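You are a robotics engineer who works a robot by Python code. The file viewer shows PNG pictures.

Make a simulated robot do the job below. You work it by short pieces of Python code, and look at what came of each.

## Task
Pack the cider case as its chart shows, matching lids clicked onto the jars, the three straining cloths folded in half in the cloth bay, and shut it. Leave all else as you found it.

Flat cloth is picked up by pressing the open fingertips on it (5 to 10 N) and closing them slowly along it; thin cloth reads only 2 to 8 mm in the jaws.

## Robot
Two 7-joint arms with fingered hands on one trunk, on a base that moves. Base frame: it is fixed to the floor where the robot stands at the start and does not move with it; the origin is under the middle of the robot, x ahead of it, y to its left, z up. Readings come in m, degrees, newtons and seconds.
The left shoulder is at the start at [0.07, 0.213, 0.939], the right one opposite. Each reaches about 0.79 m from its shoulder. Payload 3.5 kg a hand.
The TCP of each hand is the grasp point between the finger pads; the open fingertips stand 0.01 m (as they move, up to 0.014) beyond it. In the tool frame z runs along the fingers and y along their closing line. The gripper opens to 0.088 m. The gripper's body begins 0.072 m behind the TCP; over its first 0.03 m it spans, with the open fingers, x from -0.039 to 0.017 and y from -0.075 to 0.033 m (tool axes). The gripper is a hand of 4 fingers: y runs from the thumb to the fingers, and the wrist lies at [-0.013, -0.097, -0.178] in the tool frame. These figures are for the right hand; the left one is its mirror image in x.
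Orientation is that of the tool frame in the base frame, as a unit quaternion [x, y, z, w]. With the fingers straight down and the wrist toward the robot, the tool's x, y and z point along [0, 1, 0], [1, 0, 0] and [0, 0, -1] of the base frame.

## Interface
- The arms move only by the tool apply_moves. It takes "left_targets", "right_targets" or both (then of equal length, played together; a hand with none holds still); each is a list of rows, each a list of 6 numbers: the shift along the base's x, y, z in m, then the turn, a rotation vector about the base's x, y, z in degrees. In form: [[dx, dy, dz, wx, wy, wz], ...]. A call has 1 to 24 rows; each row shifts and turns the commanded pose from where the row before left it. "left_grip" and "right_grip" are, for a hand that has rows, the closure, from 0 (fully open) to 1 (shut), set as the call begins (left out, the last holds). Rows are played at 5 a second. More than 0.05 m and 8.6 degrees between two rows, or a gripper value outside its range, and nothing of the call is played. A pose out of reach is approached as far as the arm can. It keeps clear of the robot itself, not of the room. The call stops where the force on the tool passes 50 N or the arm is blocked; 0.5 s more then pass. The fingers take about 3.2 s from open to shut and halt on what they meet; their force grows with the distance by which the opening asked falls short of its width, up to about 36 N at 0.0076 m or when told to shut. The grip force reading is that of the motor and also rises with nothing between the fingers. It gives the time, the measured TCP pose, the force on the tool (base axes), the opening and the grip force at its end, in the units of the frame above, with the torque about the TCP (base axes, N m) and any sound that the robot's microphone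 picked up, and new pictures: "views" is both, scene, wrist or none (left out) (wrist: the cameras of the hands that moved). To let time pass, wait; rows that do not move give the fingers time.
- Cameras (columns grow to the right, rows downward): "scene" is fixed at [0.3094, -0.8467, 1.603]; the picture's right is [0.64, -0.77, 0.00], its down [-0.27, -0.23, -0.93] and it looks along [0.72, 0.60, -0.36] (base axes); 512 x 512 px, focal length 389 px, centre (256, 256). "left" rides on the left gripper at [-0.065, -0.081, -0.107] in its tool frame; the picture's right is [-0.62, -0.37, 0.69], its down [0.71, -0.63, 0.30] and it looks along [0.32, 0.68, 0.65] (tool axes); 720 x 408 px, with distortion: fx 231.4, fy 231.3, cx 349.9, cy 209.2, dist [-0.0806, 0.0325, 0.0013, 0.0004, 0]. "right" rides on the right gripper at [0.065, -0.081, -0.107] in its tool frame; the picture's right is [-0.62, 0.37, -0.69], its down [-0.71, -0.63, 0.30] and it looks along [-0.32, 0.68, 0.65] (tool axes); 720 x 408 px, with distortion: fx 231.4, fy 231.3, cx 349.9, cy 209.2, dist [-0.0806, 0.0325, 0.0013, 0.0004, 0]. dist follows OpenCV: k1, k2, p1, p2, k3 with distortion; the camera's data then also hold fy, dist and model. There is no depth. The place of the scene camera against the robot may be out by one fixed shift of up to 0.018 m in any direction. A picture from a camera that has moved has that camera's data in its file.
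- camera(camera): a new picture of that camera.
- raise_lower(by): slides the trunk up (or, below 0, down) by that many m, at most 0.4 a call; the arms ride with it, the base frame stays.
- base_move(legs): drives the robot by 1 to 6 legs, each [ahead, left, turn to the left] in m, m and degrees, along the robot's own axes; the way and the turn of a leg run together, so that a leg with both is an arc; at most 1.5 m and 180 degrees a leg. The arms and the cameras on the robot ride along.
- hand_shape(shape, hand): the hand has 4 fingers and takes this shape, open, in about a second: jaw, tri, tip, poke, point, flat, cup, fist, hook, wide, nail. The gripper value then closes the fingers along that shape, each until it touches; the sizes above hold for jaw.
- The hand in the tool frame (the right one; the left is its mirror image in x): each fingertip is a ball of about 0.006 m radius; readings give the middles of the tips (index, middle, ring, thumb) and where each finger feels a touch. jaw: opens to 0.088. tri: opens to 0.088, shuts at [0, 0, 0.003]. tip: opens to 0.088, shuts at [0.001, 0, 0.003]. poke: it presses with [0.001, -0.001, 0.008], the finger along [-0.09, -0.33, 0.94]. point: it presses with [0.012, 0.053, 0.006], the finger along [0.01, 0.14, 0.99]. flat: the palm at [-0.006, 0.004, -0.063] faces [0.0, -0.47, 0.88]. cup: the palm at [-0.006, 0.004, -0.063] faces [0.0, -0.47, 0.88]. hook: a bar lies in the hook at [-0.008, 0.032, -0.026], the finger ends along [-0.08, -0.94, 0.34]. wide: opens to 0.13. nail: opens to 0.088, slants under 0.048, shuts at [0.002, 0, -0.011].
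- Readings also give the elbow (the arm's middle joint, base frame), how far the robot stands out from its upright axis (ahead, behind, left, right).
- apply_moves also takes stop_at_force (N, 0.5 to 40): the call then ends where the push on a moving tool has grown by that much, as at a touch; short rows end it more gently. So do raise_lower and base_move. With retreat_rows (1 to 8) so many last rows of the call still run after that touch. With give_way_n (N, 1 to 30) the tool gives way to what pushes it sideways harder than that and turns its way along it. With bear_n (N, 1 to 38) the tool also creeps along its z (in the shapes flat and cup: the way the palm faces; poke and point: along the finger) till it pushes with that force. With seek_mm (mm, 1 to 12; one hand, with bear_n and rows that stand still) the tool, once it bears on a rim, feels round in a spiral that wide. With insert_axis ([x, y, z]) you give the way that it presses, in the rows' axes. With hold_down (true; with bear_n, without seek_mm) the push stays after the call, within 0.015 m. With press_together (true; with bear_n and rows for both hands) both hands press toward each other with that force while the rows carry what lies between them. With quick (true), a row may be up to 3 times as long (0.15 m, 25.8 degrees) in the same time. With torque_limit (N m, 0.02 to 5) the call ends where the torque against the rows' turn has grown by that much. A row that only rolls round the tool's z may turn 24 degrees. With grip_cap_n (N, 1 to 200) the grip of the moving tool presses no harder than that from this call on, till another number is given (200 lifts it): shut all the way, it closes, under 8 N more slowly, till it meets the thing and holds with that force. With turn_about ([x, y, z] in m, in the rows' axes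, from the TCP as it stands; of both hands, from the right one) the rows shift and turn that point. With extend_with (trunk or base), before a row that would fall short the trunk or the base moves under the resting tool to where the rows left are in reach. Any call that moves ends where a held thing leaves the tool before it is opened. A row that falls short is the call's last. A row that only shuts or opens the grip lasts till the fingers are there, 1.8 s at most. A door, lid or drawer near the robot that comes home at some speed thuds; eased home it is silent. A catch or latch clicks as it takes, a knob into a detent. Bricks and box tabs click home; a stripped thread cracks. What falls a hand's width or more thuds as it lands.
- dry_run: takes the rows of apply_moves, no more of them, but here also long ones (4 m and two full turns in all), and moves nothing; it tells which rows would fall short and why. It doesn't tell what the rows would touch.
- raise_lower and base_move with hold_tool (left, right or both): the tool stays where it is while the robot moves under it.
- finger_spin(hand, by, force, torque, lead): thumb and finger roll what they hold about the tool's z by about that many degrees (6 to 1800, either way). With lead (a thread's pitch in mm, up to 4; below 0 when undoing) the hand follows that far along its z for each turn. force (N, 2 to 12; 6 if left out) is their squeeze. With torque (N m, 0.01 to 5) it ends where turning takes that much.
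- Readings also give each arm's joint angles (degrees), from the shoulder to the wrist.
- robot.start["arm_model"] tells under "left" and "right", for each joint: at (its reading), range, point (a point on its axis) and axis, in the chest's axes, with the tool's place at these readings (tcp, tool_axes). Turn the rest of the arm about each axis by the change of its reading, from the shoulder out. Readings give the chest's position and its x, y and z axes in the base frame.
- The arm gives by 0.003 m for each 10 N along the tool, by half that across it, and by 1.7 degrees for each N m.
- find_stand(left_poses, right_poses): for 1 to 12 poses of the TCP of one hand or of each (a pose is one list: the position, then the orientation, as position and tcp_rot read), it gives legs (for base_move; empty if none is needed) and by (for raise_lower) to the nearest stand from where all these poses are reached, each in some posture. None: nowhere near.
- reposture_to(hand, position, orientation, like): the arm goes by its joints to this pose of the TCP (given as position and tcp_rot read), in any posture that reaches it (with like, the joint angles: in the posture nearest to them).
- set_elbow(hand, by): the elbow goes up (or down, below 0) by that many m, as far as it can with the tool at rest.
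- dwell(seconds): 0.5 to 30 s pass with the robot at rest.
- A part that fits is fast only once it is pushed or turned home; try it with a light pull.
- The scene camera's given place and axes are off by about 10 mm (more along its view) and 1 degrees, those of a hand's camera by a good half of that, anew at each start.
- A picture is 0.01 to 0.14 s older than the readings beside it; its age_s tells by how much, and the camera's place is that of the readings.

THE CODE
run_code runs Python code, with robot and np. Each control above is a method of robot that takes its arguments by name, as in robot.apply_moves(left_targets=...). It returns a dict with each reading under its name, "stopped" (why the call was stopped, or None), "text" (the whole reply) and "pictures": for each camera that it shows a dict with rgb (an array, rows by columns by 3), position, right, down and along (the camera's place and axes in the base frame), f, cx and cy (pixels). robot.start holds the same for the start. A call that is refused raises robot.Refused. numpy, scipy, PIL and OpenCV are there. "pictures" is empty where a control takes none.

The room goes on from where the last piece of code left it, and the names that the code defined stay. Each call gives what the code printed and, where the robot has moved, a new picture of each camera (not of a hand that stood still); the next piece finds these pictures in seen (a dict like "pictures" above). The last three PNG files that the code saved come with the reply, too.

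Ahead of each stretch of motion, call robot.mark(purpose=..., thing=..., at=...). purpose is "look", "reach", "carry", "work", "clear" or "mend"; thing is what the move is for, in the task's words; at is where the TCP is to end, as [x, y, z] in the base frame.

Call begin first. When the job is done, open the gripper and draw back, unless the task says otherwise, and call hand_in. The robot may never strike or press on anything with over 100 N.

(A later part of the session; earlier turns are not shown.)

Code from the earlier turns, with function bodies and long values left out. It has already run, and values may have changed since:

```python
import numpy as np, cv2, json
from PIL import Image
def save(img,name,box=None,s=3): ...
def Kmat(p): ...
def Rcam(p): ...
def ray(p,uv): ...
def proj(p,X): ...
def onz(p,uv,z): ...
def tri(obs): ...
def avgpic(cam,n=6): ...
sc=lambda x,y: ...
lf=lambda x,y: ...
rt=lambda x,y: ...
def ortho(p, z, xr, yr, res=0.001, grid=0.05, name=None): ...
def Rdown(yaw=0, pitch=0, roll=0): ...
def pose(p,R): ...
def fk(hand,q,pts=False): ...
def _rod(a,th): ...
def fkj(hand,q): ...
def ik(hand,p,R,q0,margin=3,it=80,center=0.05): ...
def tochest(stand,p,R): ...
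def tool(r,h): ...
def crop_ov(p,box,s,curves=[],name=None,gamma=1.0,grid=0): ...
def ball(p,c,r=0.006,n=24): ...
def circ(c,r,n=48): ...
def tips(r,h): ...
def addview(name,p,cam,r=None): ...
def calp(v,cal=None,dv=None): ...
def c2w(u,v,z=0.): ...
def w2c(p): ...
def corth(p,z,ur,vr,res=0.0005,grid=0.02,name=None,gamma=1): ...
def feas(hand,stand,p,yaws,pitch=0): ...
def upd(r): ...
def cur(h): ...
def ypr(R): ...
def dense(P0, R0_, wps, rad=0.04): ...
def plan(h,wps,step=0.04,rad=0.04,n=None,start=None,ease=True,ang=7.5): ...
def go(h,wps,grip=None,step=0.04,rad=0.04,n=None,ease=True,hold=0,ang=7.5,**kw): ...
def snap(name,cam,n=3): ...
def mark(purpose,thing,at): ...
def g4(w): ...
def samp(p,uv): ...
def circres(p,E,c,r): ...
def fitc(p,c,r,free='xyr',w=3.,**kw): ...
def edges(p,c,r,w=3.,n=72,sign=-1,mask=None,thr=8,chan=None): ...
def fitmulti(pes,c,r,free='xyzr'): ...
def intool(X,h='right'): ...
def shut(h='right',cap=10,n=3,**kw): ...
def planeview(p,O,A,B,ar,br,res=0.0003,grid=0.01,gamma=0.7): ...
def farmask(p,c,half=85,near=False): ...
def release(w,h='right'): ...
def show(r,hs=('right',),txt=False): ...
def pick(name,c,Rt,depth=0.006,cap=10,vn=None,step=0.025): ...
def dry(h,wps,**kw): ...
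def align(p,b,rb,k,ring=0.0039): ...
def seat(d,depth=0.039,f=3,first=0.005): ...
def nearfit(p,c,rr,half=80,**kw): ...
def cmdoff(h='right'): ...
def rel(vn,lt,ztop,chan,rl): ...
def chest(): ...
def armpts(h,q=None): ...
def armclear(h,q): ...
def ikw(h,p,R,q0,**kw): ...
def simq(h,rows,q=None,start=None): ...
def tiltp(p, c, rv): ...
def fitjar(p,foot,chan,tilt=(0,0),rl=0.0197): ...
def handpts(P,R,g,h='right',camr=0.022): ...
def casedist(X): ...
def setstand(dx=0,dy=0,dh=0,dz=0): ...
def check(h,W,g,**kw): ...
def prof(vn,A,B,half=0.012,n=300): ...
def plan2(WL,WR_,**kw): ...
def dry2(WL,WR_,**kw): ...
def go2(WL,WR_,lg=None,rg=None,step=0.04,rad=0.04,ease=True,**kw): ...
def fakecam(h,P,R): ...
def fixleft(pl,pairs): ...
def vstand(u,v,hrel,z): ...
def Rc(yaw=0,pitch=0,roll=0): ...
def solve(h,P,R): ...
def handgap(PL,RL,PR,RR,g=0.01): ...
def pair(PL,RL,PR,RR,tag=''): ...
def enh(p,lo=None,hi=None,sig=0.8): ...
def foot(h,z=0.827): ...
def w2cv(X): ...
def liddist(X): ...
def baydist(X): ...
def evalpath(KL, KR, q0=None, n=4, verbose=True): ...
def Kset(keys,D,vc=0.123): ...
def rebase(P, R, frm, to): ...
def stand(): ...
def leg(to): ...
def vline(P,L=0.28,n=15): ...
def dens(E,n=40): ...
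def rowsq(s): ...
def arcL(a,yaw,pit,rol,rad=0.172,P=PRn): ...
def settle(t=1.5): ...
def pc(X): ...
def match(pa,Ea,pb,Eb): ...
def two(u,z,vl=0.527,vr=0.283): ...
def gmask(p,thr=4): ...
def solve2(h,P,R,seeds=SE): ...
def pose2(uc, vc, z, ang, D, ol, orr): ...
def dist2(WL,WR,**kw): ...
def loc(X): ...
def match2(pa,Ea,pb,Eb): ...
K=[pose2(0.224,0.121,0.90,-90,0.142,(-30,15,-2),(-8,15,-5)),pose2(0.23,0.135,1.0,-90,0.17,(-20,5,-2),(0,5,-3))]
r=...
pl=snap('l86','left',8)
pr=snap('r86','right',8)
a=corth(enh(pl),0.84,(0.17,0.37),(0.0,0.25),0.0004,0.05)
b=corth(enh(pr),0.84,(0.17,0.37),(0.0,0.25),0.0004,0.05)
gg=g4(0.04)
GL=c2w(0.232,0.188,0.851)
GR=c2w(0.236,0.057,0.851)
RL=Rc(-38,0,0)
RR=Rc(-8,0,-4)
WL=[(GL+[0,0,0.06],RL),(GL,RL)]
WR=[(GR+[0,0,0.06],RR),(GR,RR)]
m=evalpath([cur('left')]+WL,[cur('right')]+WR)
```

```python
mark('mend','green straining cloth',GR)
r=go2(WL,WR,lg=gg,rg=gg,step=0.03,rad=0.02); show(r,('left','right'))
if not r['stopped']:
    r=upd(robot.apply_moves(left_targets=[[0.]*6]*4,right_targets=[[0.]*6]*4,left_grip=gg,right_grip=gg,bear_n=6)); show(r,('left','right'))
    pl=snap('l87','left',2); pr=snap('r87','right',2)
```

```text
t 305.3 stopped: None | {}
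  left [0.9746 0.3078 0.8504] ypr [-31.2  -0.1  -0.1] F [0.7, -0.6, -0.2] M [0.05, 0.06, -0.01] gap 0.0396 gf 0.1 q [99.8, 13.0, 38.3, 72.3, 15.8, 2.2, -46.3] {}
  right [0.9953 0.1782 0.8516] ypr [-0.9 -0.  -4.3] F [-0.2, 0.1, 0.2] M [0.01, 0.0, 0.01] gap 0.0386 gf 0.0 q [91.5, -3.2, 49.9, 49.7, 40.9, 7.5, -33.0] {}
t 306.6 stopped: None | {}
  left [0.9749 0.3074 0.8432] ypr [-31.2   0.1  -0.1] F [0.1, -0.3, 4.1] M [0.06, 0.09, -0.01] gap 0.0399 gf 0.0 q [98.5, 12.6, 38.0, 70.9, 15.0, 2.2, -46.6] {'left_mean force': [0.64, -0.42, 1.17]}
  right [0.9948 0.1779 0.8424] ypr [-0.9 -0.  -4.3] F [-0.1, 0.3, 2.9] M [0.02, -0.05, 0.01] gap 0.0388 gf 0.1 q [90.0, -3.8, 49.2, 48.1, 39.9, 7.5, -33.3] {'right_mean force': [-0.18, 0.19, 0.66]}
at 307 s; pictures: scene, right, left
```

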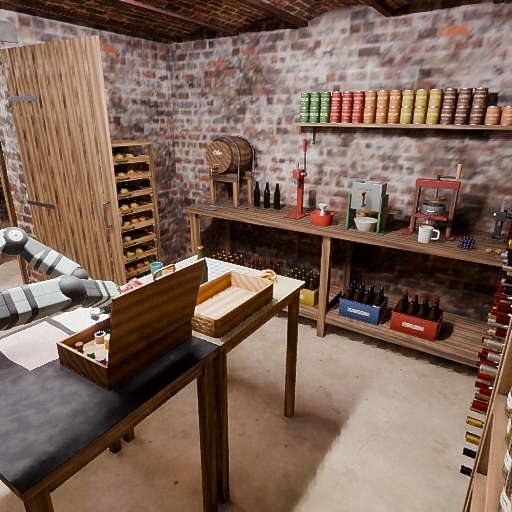

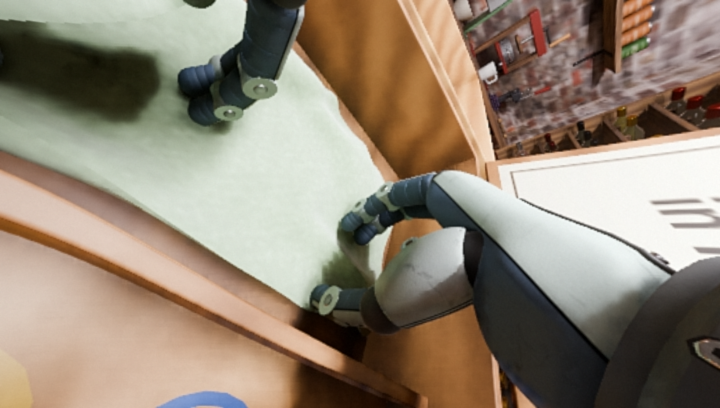

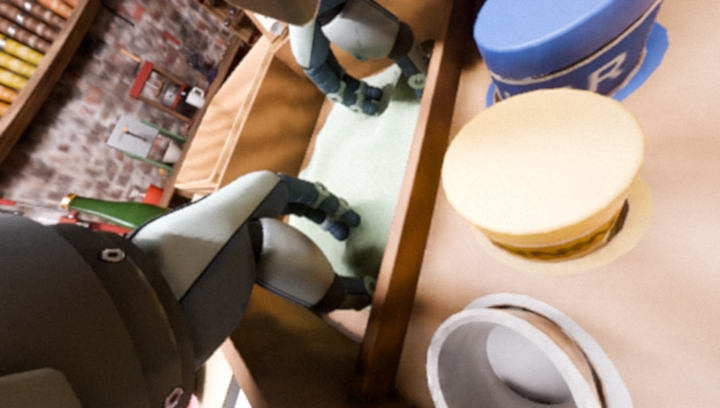

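```python
r=upd(robot.apply_moves(left_targets=[[0.]*6]*2,right_targets=[[0.]*6]*2,left_grip=gg,right_grip=gg,bear_n=7))
r=upd(robot.apply_moves(left_targets=[[0.]*6]*4,right_targets=[[0.]*6]*4,left_grip=1.0,right_grip=1.0,bear_n=7,grip_cap_n=25)); show(r,('left','right'))
if not r['stopped']:
    K=[pose2(0.24,0.123,0.90,-90,0.130,(-36,5,0),(-8,5,-3)),pose2(0.22,0.13,1.01,-90,0.130,(-32,15,-5),(-5,15,0))]
    WL=[k[0] for k in K]; WR=[k[1] for k in K]
    m=evalpath([cur('left')]+WL,[cur('right')]+WR,verbose=False); print(np.round(m,3))
    if m[7]>0.06 and dry2(WL,WR,step=0.025):
        mark('mend','green straining cloth',WR[-1][0])
        r=go2(WL,WR,step=0.025); show(r,('left','right')); settle(1)
    pl=snap('l88','left',2); pr=snap('r88','right',2)
```

```text
t 311.0 stopped: None | {}
  left [0.9757 0.3055 0.8441] ypr [-31.3   0.4  -0.1] F [1.9, -2.8, 6.2] M [0.07, 0.06, -0.02] gap 0.0 gf 24.9 q [98.3, 12.4, 38.1, 70.5, 14.8, 2.2, -46.5] {'left_mean force': [1.57, -2.57, 6.65]}
  right [0.9955 0.1776 0.8428] ypr [-0.9  0.1 -4.1] F [-0.6, 1.2, 7.4] M [0.05, 0.05, 0.0] gap 0.0 gf 24.9 q [89.9, -3.9, 49.1, 47.5, 39.7, 7.2, -33.4] {'right_mean force': [-0.03, 1.65, 6.67]}
[ 0.    35.094  0.247  0.147  0.013  0.    18.484  0.08   0.018  0.007  0.013]
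t 313.1 stopped: None | {}
  left [0.962  0.3154 1.0047] ypr [-25.2  14.6  -5.1] F [0.7, -0.9, 0.1] M [-0.02, 0.05, -0.06] gap 0.0 gf 24.6 q [120.4, 27.9, 42.1, 98.6, 16.3, 14.7, -40.3] {}
  right [0.9769 0.1833 1.0065] ypr [ 1.9 14.6 -0.2] F [-0.8, 1.2, -0.1] M [0.01, -0.04, -0.02] gap 0.0 gf 24.2 q [113.3, 11.9, 55.9, 86.0, 42.5, 23.5, -23.7] {}
at 314 s; pictures: scene, right, left
```

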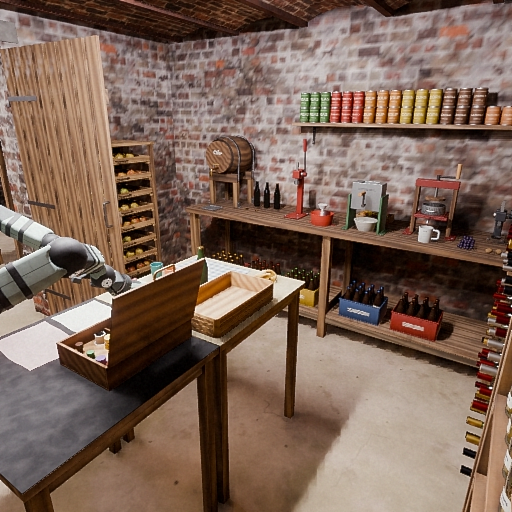

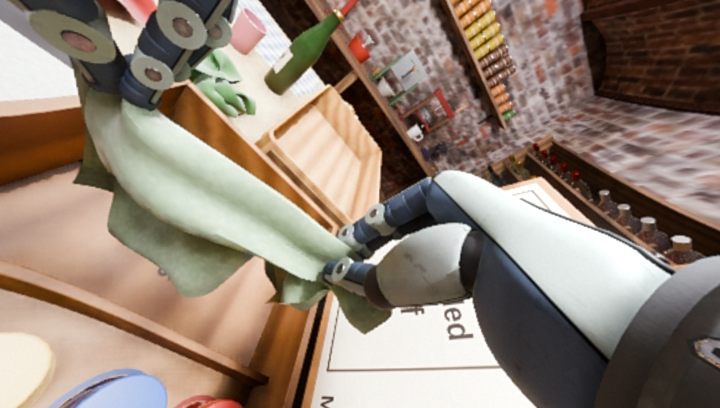

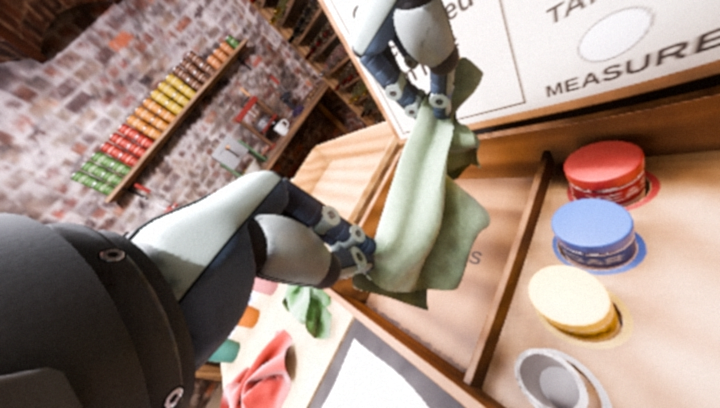

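```python
pl=snap('l88','left',4); pr=snap('r88','right',4)
crop_ov(pl,(330,40,530,330),4,[],'a.png',gamma=0.9,grid=20); crop_ov(pr,(50,40,410,350),3,[],'b.png',gamma=0.8,grid=20)
PL,RL_=cur('left'); PR,RR_=cur('right')
for nm,a_,b_ in (('c1',(426,308),(74,182)),('c2',(456,289),(110,232)),('c3',(490,220),(190,297)),('c4',(478,163),(267,301))):
    X,res=tri([(pl,a_),(pr,b_)]); print(nm,pc(X),res)
print(pc(PL),pc(PR))
```

```text
c1 [0.227 0.206 0.895] [[3.3, 0.5], [2.9, -4.0]]
c2 [0.224 0.175 0.865] [[2.9, 0.3], [2.0, -3.4]]
c3 [0.206 0.103 0.885] [[3.8, -0.4], [1.4, -4.5]]
c4 [0.22  0.057 0.917] [[3.6, -0.7], [0.8, -4.2]]
[0.22  0.197 1.005] [0.219 0.064 1.006]
at 314 s; pictures: a.png, b.png
```

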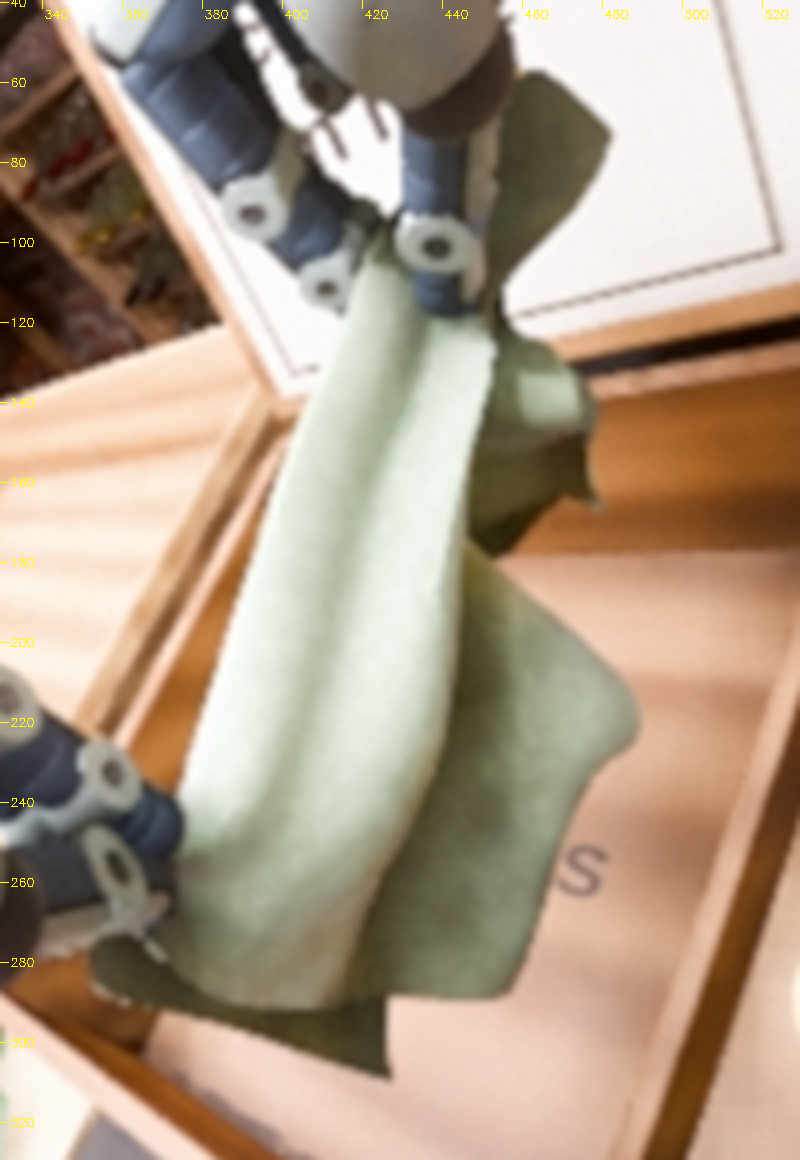

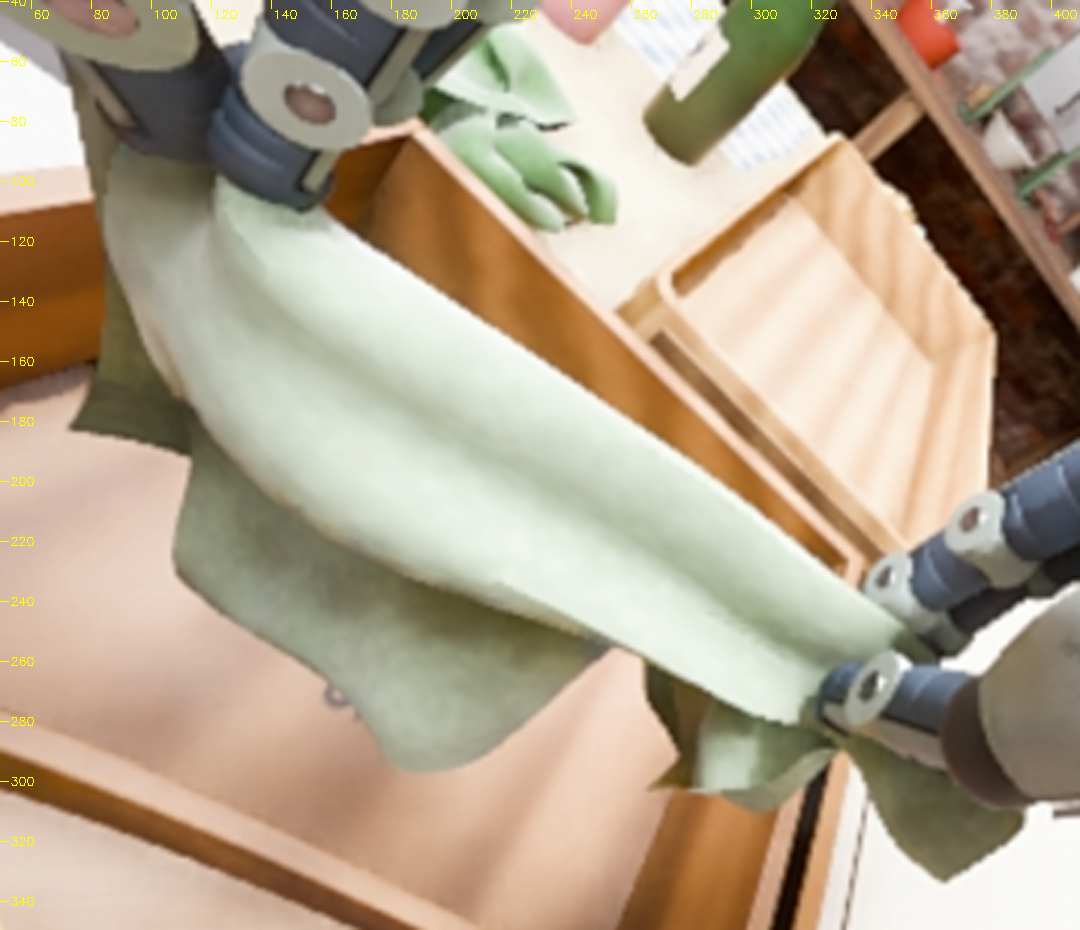

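```python
D=0.130
k=pose2(0.16,0.135,1.075,-90,D,(-32,22,-6),(-5,22,0))
mark('mend','green straining cloth',c2w(-0.22,0.075,0.85))
assert dry2([k[0]],[k[1]],step=0.035)
r=go2([k[0]],[k[1]],step=0.035)
r=upd(robot.base_move(legs=[leg((-0.64,0.20,-5))])); print(r['stopped'],stand(),pc(cur('left')[0]),pc(cur('right')[0]))
K=[pose2(-0.07,0.14,0.985,-90,D,(-32,25,-5),(-5,25,0)),pose2(-0.16,0.14,0.885,-90,D,(-32,22,-3),(-5,22,0)),pose2(-0.225,0.14,0.85,-90,D,(-32,15,0),(-5,15,0))]
WL=[k[0] for k in K]; WR=[k[1] for k in K]
m=evalpath([cur('left')]+WL,[cur('right')]+WR); print(np.round(m,3))
if dry2(WL,WR,step=0.025,rad=0.03):
    r=go2(WL,WR,step=0.025,rad=0.03); show(r,('left','right'))
    pl=snap('l89','left',2); pr=snap('r89','right',2)
```

```text
None (np.float64(-0.6425404699673252), np.float64(0.20487663227944974), -4.9) [-0.082  0.236  1.076] [-0.066  0.107  1.076]
0 [133, 35, 43, 118, 20, 25, -35] [124, 18, 60, 107, 53, 33, -11] [0.0, 25.995, 0.406, 0.266, 0.179, 0.0, 31.268, 0.239, 0.137, 0.173, 0.03]
1 [115, 31, 40, 110, -2, 30, -55] [113, 15, 53, 108, 53, 50, -1] [0.0, 33.837, 0.358, 0.21, 0.093, 0.0, 30.601, 0.22, 0.086, 0.094, 0.03]
2 [100, 29, 33, 120, -19, 49, -72] [97, 10, 52, 116, 75, 66, 26] [0.0, 24.412, 0.378, 0.226, 0.117, 0.0, 8.676, 0.285, 0.137, 0.126, 0.025]
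3 [96, 25, 35, 126, -11, 61, -67] [97, -4, 40, 123, 84, 60, 54] [0.0, 17.983, 0.406, 0.266, 0.179, 0.0, 0.5, 0.309, 0.196, 0.185, 0.017]
[ 0.    17.983  0.358  0.21   0.091  0.     0.5    0.22   0.086  0.093  0.017]
t 322.2 stopped: None | {}
  left [0.5202 0.2696 0.8492] ypr [-25.2  15.    0.1] F [0.3, -0.1, 0.3] M [-0.01, 0.04, -0.04] gap 0.0 gf 24.7 q [95.9, 24.1, 34.5, 126.4, -12.1, 61.8, -67.7] {}
  right [0.5364 0.14   0.8494] ypr [ 2.  14.8 -0.1] F [0.0, 0.6, 0.4] M [-0.01, 0.06, -0.03] gap 0.0 gf 25.5 q [97.1, -3.0, 40.9, 122.9, 84.5, 60.4, 53.7] {}
at 323 s; pictures: scene, right, left
```

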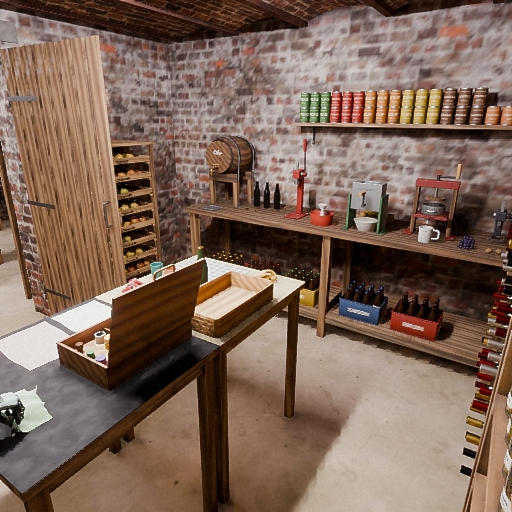

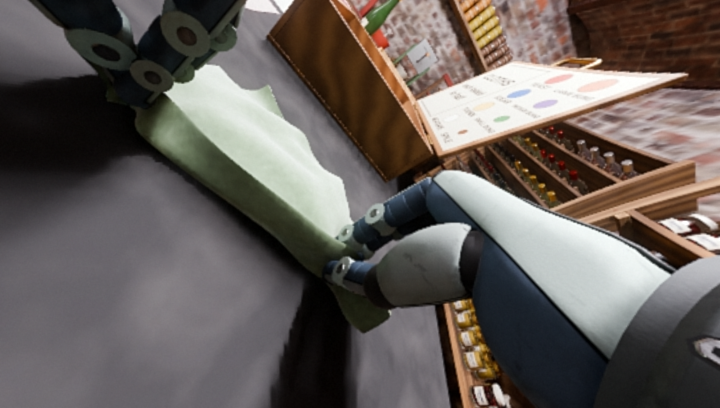

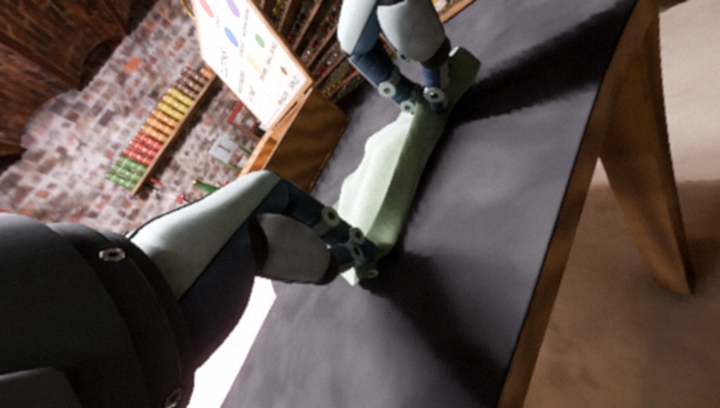

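```python
gg=g4(0.032)
r=upd(robot.apply_moves(left_targets=[[0.]*6],right_targets=[[0.]*6],left_grip=gg,right_grip=gg))
K=[pose2(-0.225,0.14,0.89,-90,0.14,(-30,10,0),(-3,10,0)),pose2(-0.15,0.14,0.94,-90,0.19,(-20,0,0),(5,0,0))]
WL=[k[0] for k in K]; WR=[k[1] for k in K]
mark('mend','green straining cloth',WR[-1][0])
if dry2(WL,WR,step=0.035,rad=0.03):
    r=go2(WL,WR,step=0.035,rad=0.03); show(r,('left','right'))
    pl=snap('l90','left',4); pr=snap('r90','right',4)
    a=corth(pl,0.829,(-0.30,-0.02),(-0.01,0.29),0.0005,0.02,gamma=1.6); b=corth(pr,0.829,(-0.30,-0.02),(-0.01,0.29),0.0005,0.02,gamma=1.6)
    Image.fromarray(np.hstack([np.array(a),np.array(b)])).save('a.png')
```

```text
t 326.4 stopped: None | {}
  left [0.5897 0.3068 0.9397] ypr [-12.8  -0.4  -0.1] F [0.7, 0.0, -0.4] M [0.0, 0.05, -0.03] gap 0.0328 gf 0.1 q [114.2, 25.0, 55.6, 117.4, 48.5, 26.1, -18.1] {}
  right [0.6125 0.1201 0.939 ] ypr [11.7  0.4  0.3] F [-0.1, 0.2, 0.3] M [-0.02, 0.02, -0.02] gap 0.0342 gf 0.0 q [120.6, 24.6, 44.3, 116.7, 40.2, 24.5, -16.0] {}
at 326 s; pictures: scene, right, left, a.png
```

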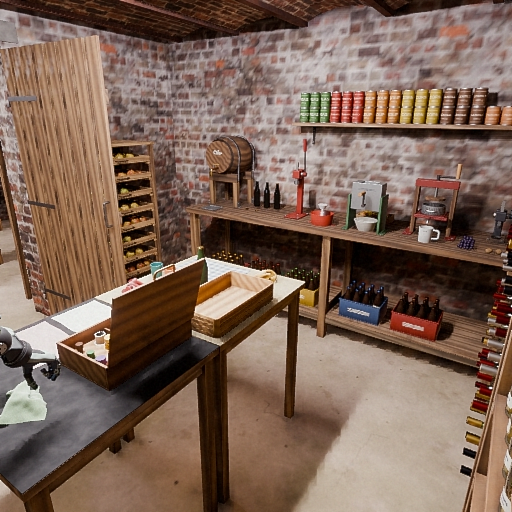

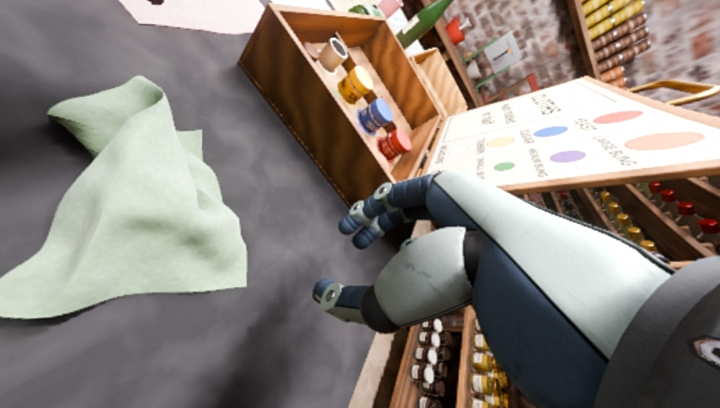

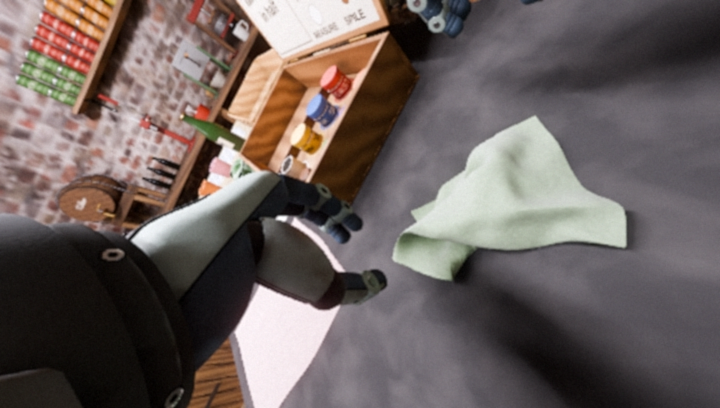

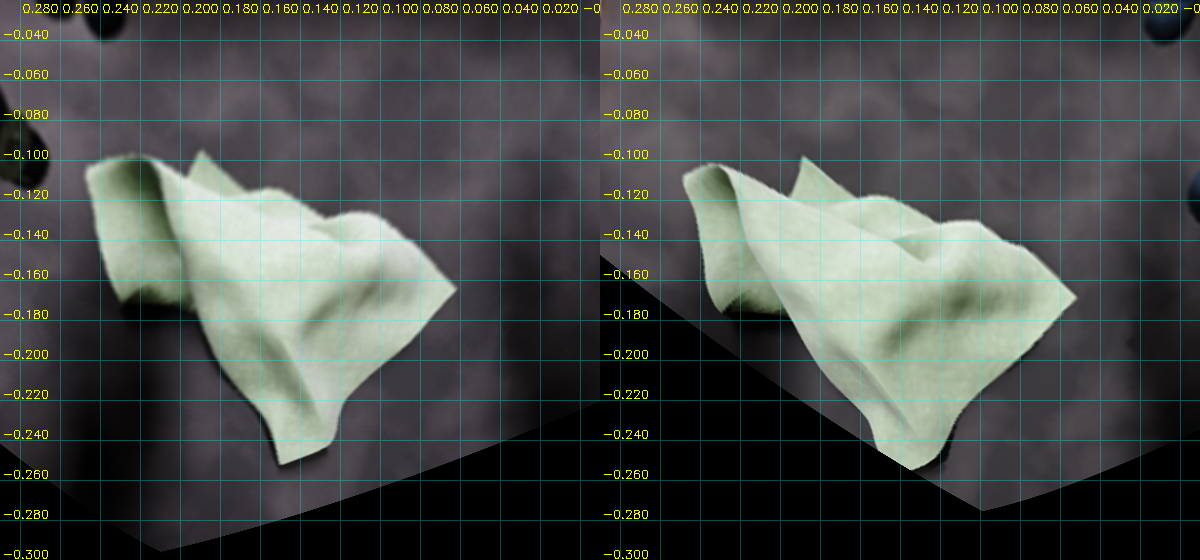

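```python
pl=snap('l90','left',8); pr=snap('r90','right',8)
crop_ov(pl,(380,100,640,295),4.4,[],'a.png',gamma=2.2,grid=20); crop_ov(pr,(0,60,270,330),4.2,[],'b.png',gamma=2.2,grid=20)
for nm,a_,b_ in (('C',(536,116),(247,287)),('B',(411,211),(202,130)),('leftend',(453,281),(47,113)),('lefttop',(393,260),(138,76))):
    X,res=tri([(pl,a_),(pr,b_)]); print(nm,pc(X),res)
ps=snap('s90','scene',8); crop_ov(ps,(0,370,70,435),12,[],'c.png',gamma=2.0,grid=10)
```

```text
C [-0.157  0.043  0.798] [[3.1, 0.0], [1.6, -2.3]]
B [-0.095  0.189  0.826] [[0.8, 0.3], [0.7, -0.7]]
leftend [-0.175  0.229  0.831] [[1.7, 0.7], [2.7, -1.2]]
lefttop [-0.111  0.246  0.833] [[1.4, 0.6], [1.5, -1.2]]
at 326 s; pictures: a.png, b.png, c.png
```

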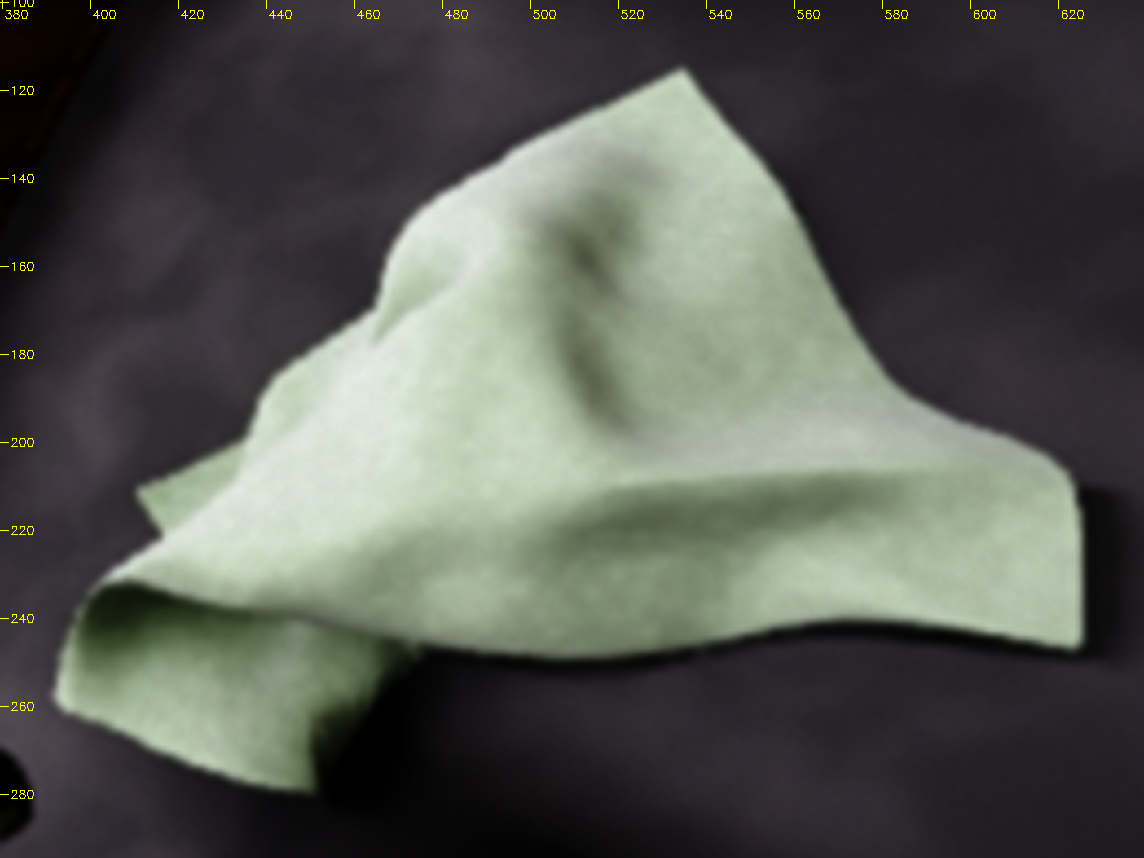

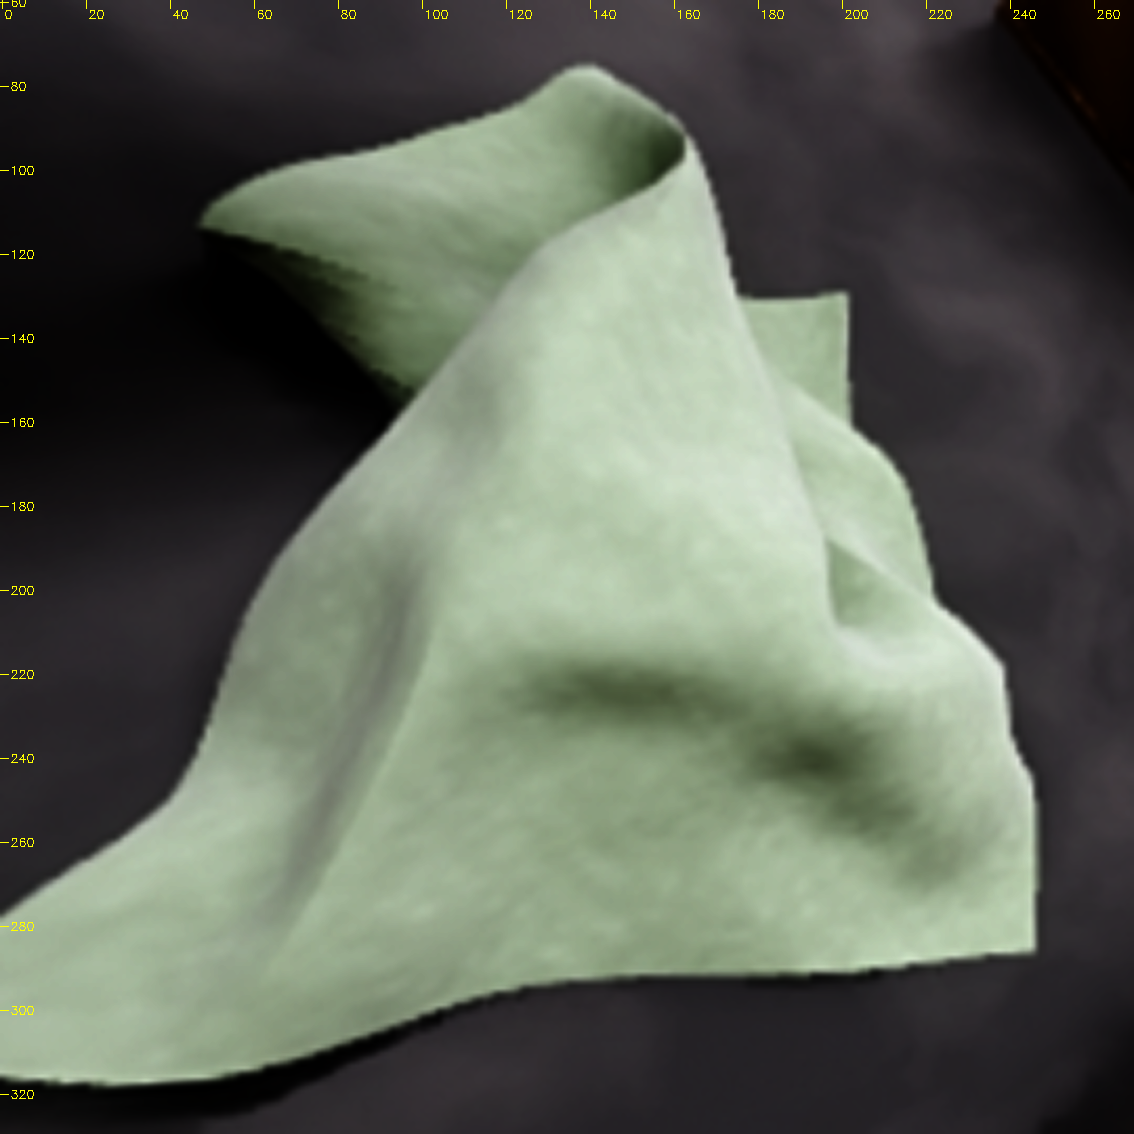

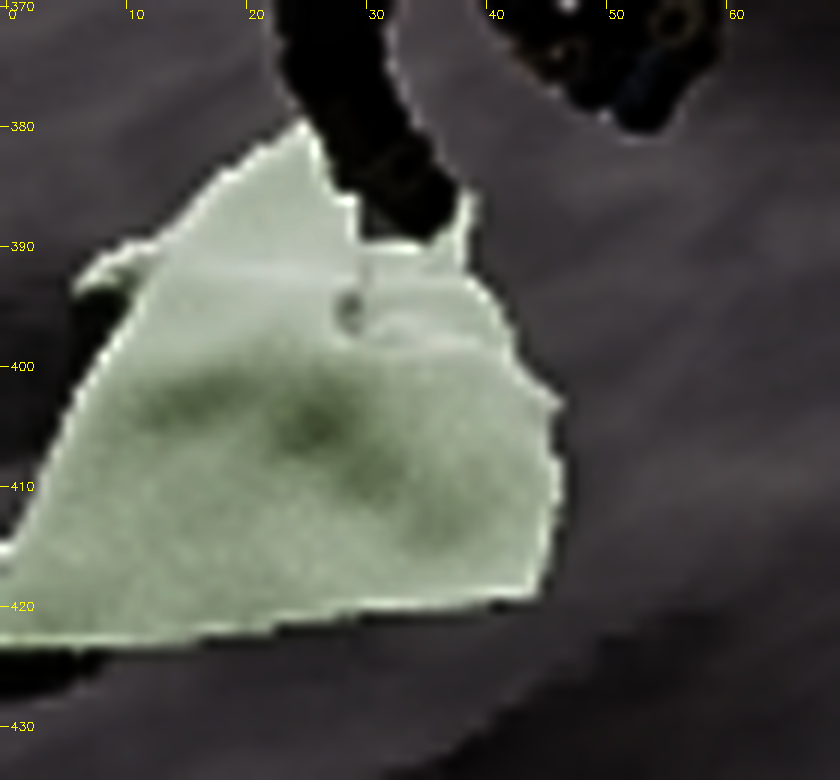

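```python
gg=g4(0.03)
GL=c2w(-0.087,0.180,0.835); GR=c2w(-0.150,0.066,0.835); RL=Rc(-28); RR=Rc(0)
print(handgap(GL,RL,GR,RR,0.03))
WL=[(GL+[0,0,0.04],RL)]; WR=[(GR+[0,0,0.04],RR)]
print(np.round(evalpath([cur('left')]+WL,[cur('right')]+WR),3))
if dry2(WL+[(GL,RL)],WR+[(GR,RR)],step=0.03):
    mark('mend','green straining cloth',GR)
    r=go2(WL,WR,lg=gg,rg=gg,step=0.03); show(r,('left','right'))
    pl=snap('l91','left',3); pr=snap('r91','right',3)
    crop_ov(pl,(320,180,500,340),5,foot('left',0.826),'a.png',gamma=1.6,grid=20); crop_ov(pr,(220,180,400,340),5,foot('right',0.826),'b.png',gamma=1.6,grid=20)
```

```text
0.006276774373103415
0 [114, 25, 55, 117, 48, 26, -19] [120, 24, 44, 116, 40, 24, -16] [0.0, 27.217, 0.366, 0.241, 0.113, 0.0, 27.83, 0.225, 0.109, 0.116, 0.052]
1 [101, 15, 53, 92, 33, 20, -39] [110, 16, 44, 110, 41, 31, -8] [0.0, 38.244, 0.278, 0.157, 0.034, 0.0, 34.143, 0.228, 0.111, 0.103, 0.006]
[ 0.    27.217  0.278  0.157  0.034  0.    27.83   0.225  0.109  0.103  0.006]
t 328.4 stopped: None | {}
  left [0.6597 0.2622 0.8752] ypr [-21.3   0.1   0.2] F [1.0, -0.4, -0.6] M [0.04, 0.07, -0.01] gap 0.0307 gf 0.0 q [102.1, 15.0, 52.1, 92.6, 32.6, 20.0, -38.5] {}
  right [0.6103 0.1403 0.8747] ypr [ 7.1 -0.2 -0.5] F [-0.5, 0.1, 0.5] M [-0.02, -0.01, -0.01] gap 0.03 gf 0.1 q [110.3, 15.7, 43.2, 110.4, 41.3, 31.3, -7.7] {}
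at 328 s; pictures: scene, right, left, a.png, b.png
```

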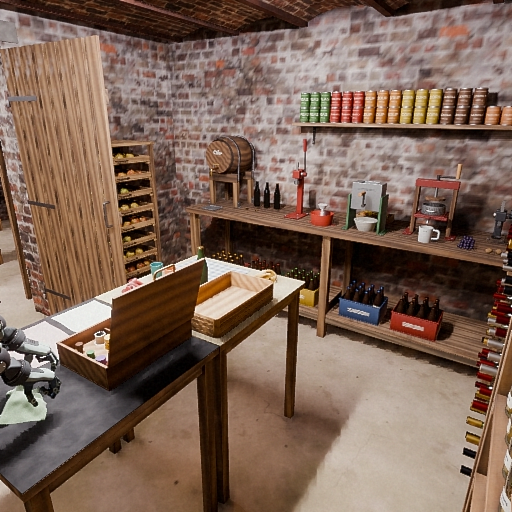

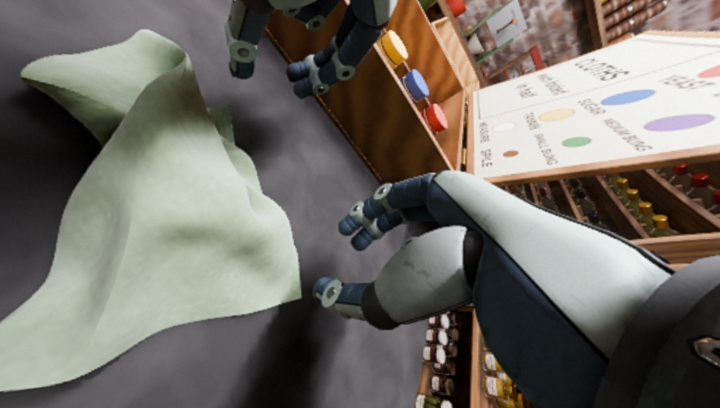

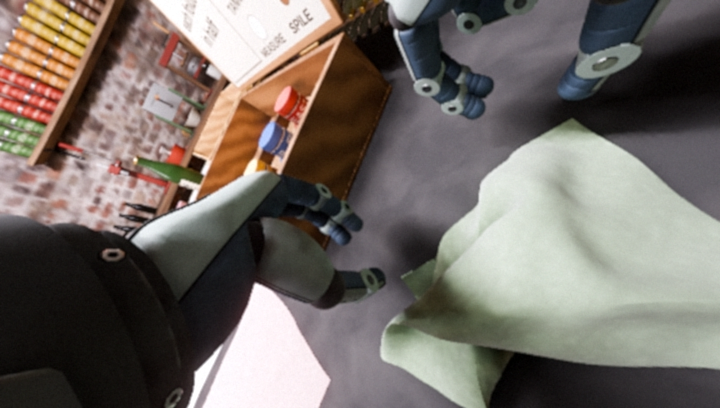

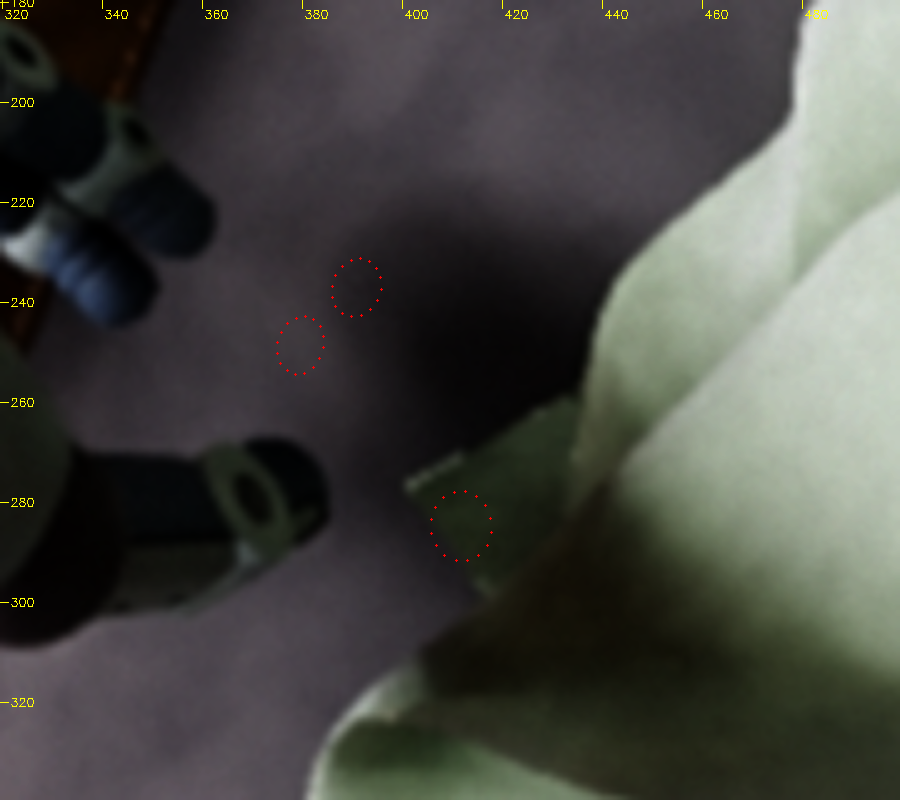

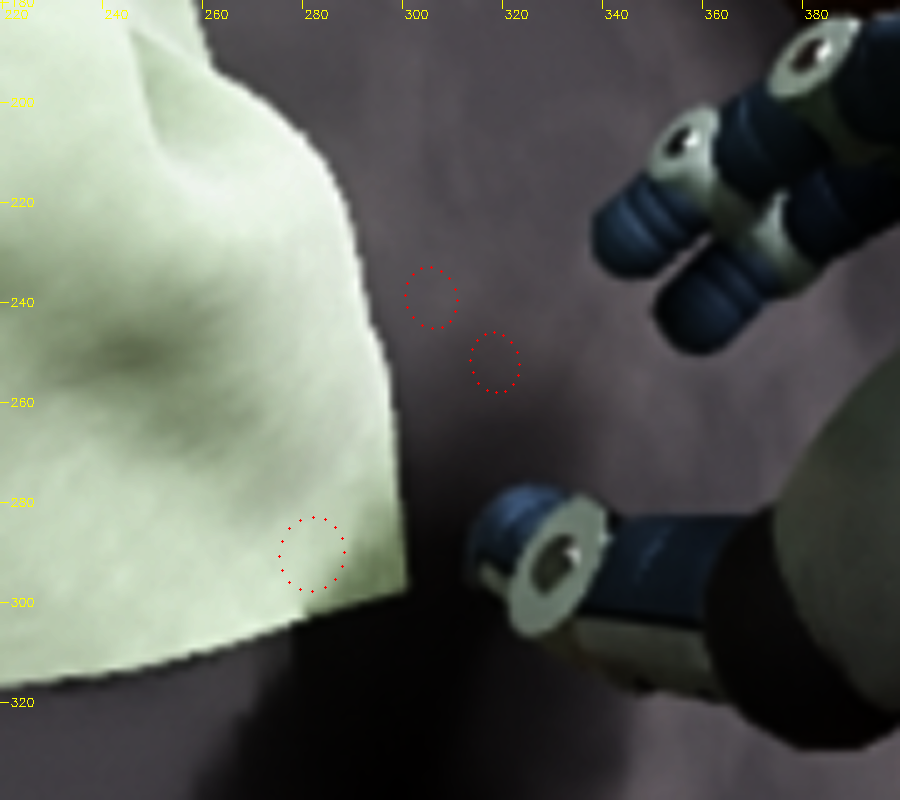

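```python
GR=c2w(-0.149,0.062,0.835)
r=go2([(GL+[0,0,0.0],RL)],[(GR+[0,0,0.0],RR)],lg=gg,rg=gg,step=0.02)
r=upd(robot.apply_moves(left_targets=[[0.]*6]*3,right_targets=[[0.]*6]*3,left_grip=gg,right_grip=gg,bear_n=6)); show(r,('left','right'))
r=upd(robot.apply_moves(left_targets=[[0.]*6]*2,right_targets=[[0.]*6]*2,left_grip=1.0,right_grip=1.0,bear_n=6,grip_cap_n=25)); show(r,('left','right'))
if not r['stopped']:
    WL=[(c2w(-0.085,0.19,0.895),Rc(-28,5))]; WR=[(c2w(-0.13,0.058,0.895),Rc(0,5))]
    r=go2(WL,WR,step=0.02); show(r,('left','right'))
pl=snap('l92','left',2); pr=snap('r92','right',2)
```

```text
t 330.5 stopped: None | {}
  left [0.6588 0.2619 0.8334] ypr [-20.8   0.1   0.1] F [0.5, -0.4, 6.1] M [0.12, 0.22, -0.01] gap 0.0309 gf 0.0 q [95.8, 13.5, 50.5, 87.8, 28.5, 22.1, -41.3] {'left_mean force': [0.6, -0.37, 3.77]}
  right [0.6111 0.1372 0.8324] ypr [6.6 0.  0.3] F [-0.7, -0.2, 7.8] M [-0.04, 0.2, 0.01] gap 0.0307 gf 0.0 q [103.3, 15.5, 41.0, 105.6, 35.8, 34.9, -11.9] {'right_mean force': [-0.49, -0.07, 2.91]}
t 333.5 stopped: stopped in row 2 (right hand): the held thing left the tool; the commanded pose is now the measured one | {}
  left [0.6592 0.2612 0.8313] ypr [-20.9   0.2  -0.1] F [0.8, -0.2, 0.1] M [0.03, 0.04, -0.02] gap 0.0 gf 24.7 q [95.8, 13.6, 50.4, 88.1, 28.0, 22.4, -41.3] {'left_mean force': [0.43, -0.45, 3.18]}
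  right [0.6124 0.1365 0.8308] ypr [6.5 0.  0.3] F [0.1, -0.1, 0.9] M [-0.01, -0.02, -0.02] gap 0.0 gf 25.3 q [103.3, 15.5, 40.9, 105.8, 35.8, 35.3, -11.7] {'right_mean force': [0.25, -1.17, 5.28]}
at 334 s; pictures: scene, right, left
```

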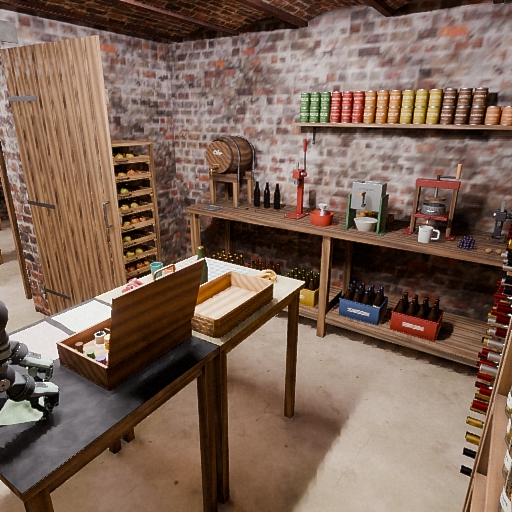

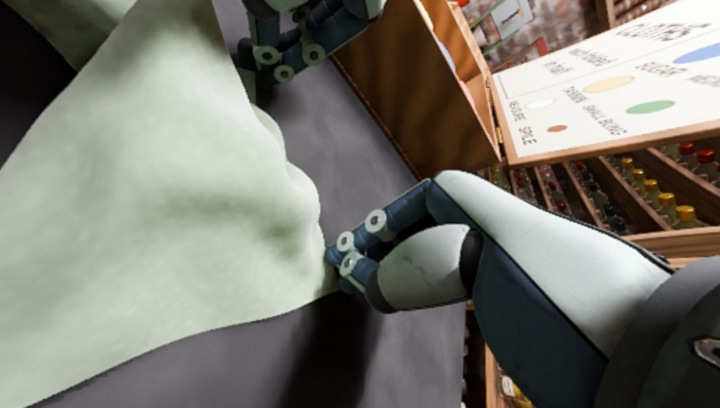

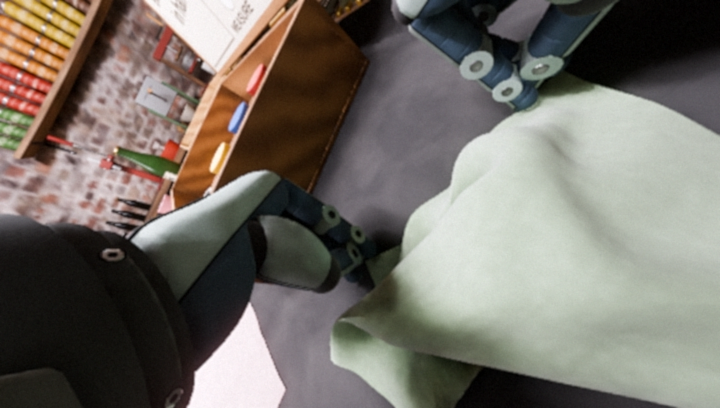

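```python
WL=[(c2w(-0.085,0.186,0.866),Rc(-40,0))]; WR=[(c2w(-0.155,0.062,0.868),Rc(-10,0))]
print(handgap(*WL[0],*WR[0],0.03))
mark('mend','green straining cloth',WR[0][0])
r=go2(WL,WR,step=0.015); show(r,('left','right'))
pl=snap('l93','left',2); pr=snap('r93','right',2)
crop_ov(pl,(320,180,500,340),5,[],'a.png',gamma=0.9,grid=20); crop_ov(pr,(200,0,400,340),3,foot('right',0.826),'b.png',gamma=0.9,grid=20)
```

```text
0.01414049005069222
t 335.6 stopped: None | {}
  left [0.6611 0.2679 0.866 ] ypr [-33.1   0.1  -0.1] F [0.9, -0.4, -0.8] M [0.02, 0.06, -0.03] gap 0.0 gf 3.1 q [101.6, 17.5, 48.3, 90.6, 22.4, 12.5, -52.8] {}
  right [0.6063 0.1361 0.8674] ypr [-3.   0.1  0.2] F [0.1, 0.2, 0.2] M [-0.01, 0.05, -0.01] gap 0.0 gf 3.3 q [107.4, 13.1, 46.1, 109.4, 51.6, 33.0, 7.2] {}
at 336 s; pictures: scene, right, left, a.png, b.png
```

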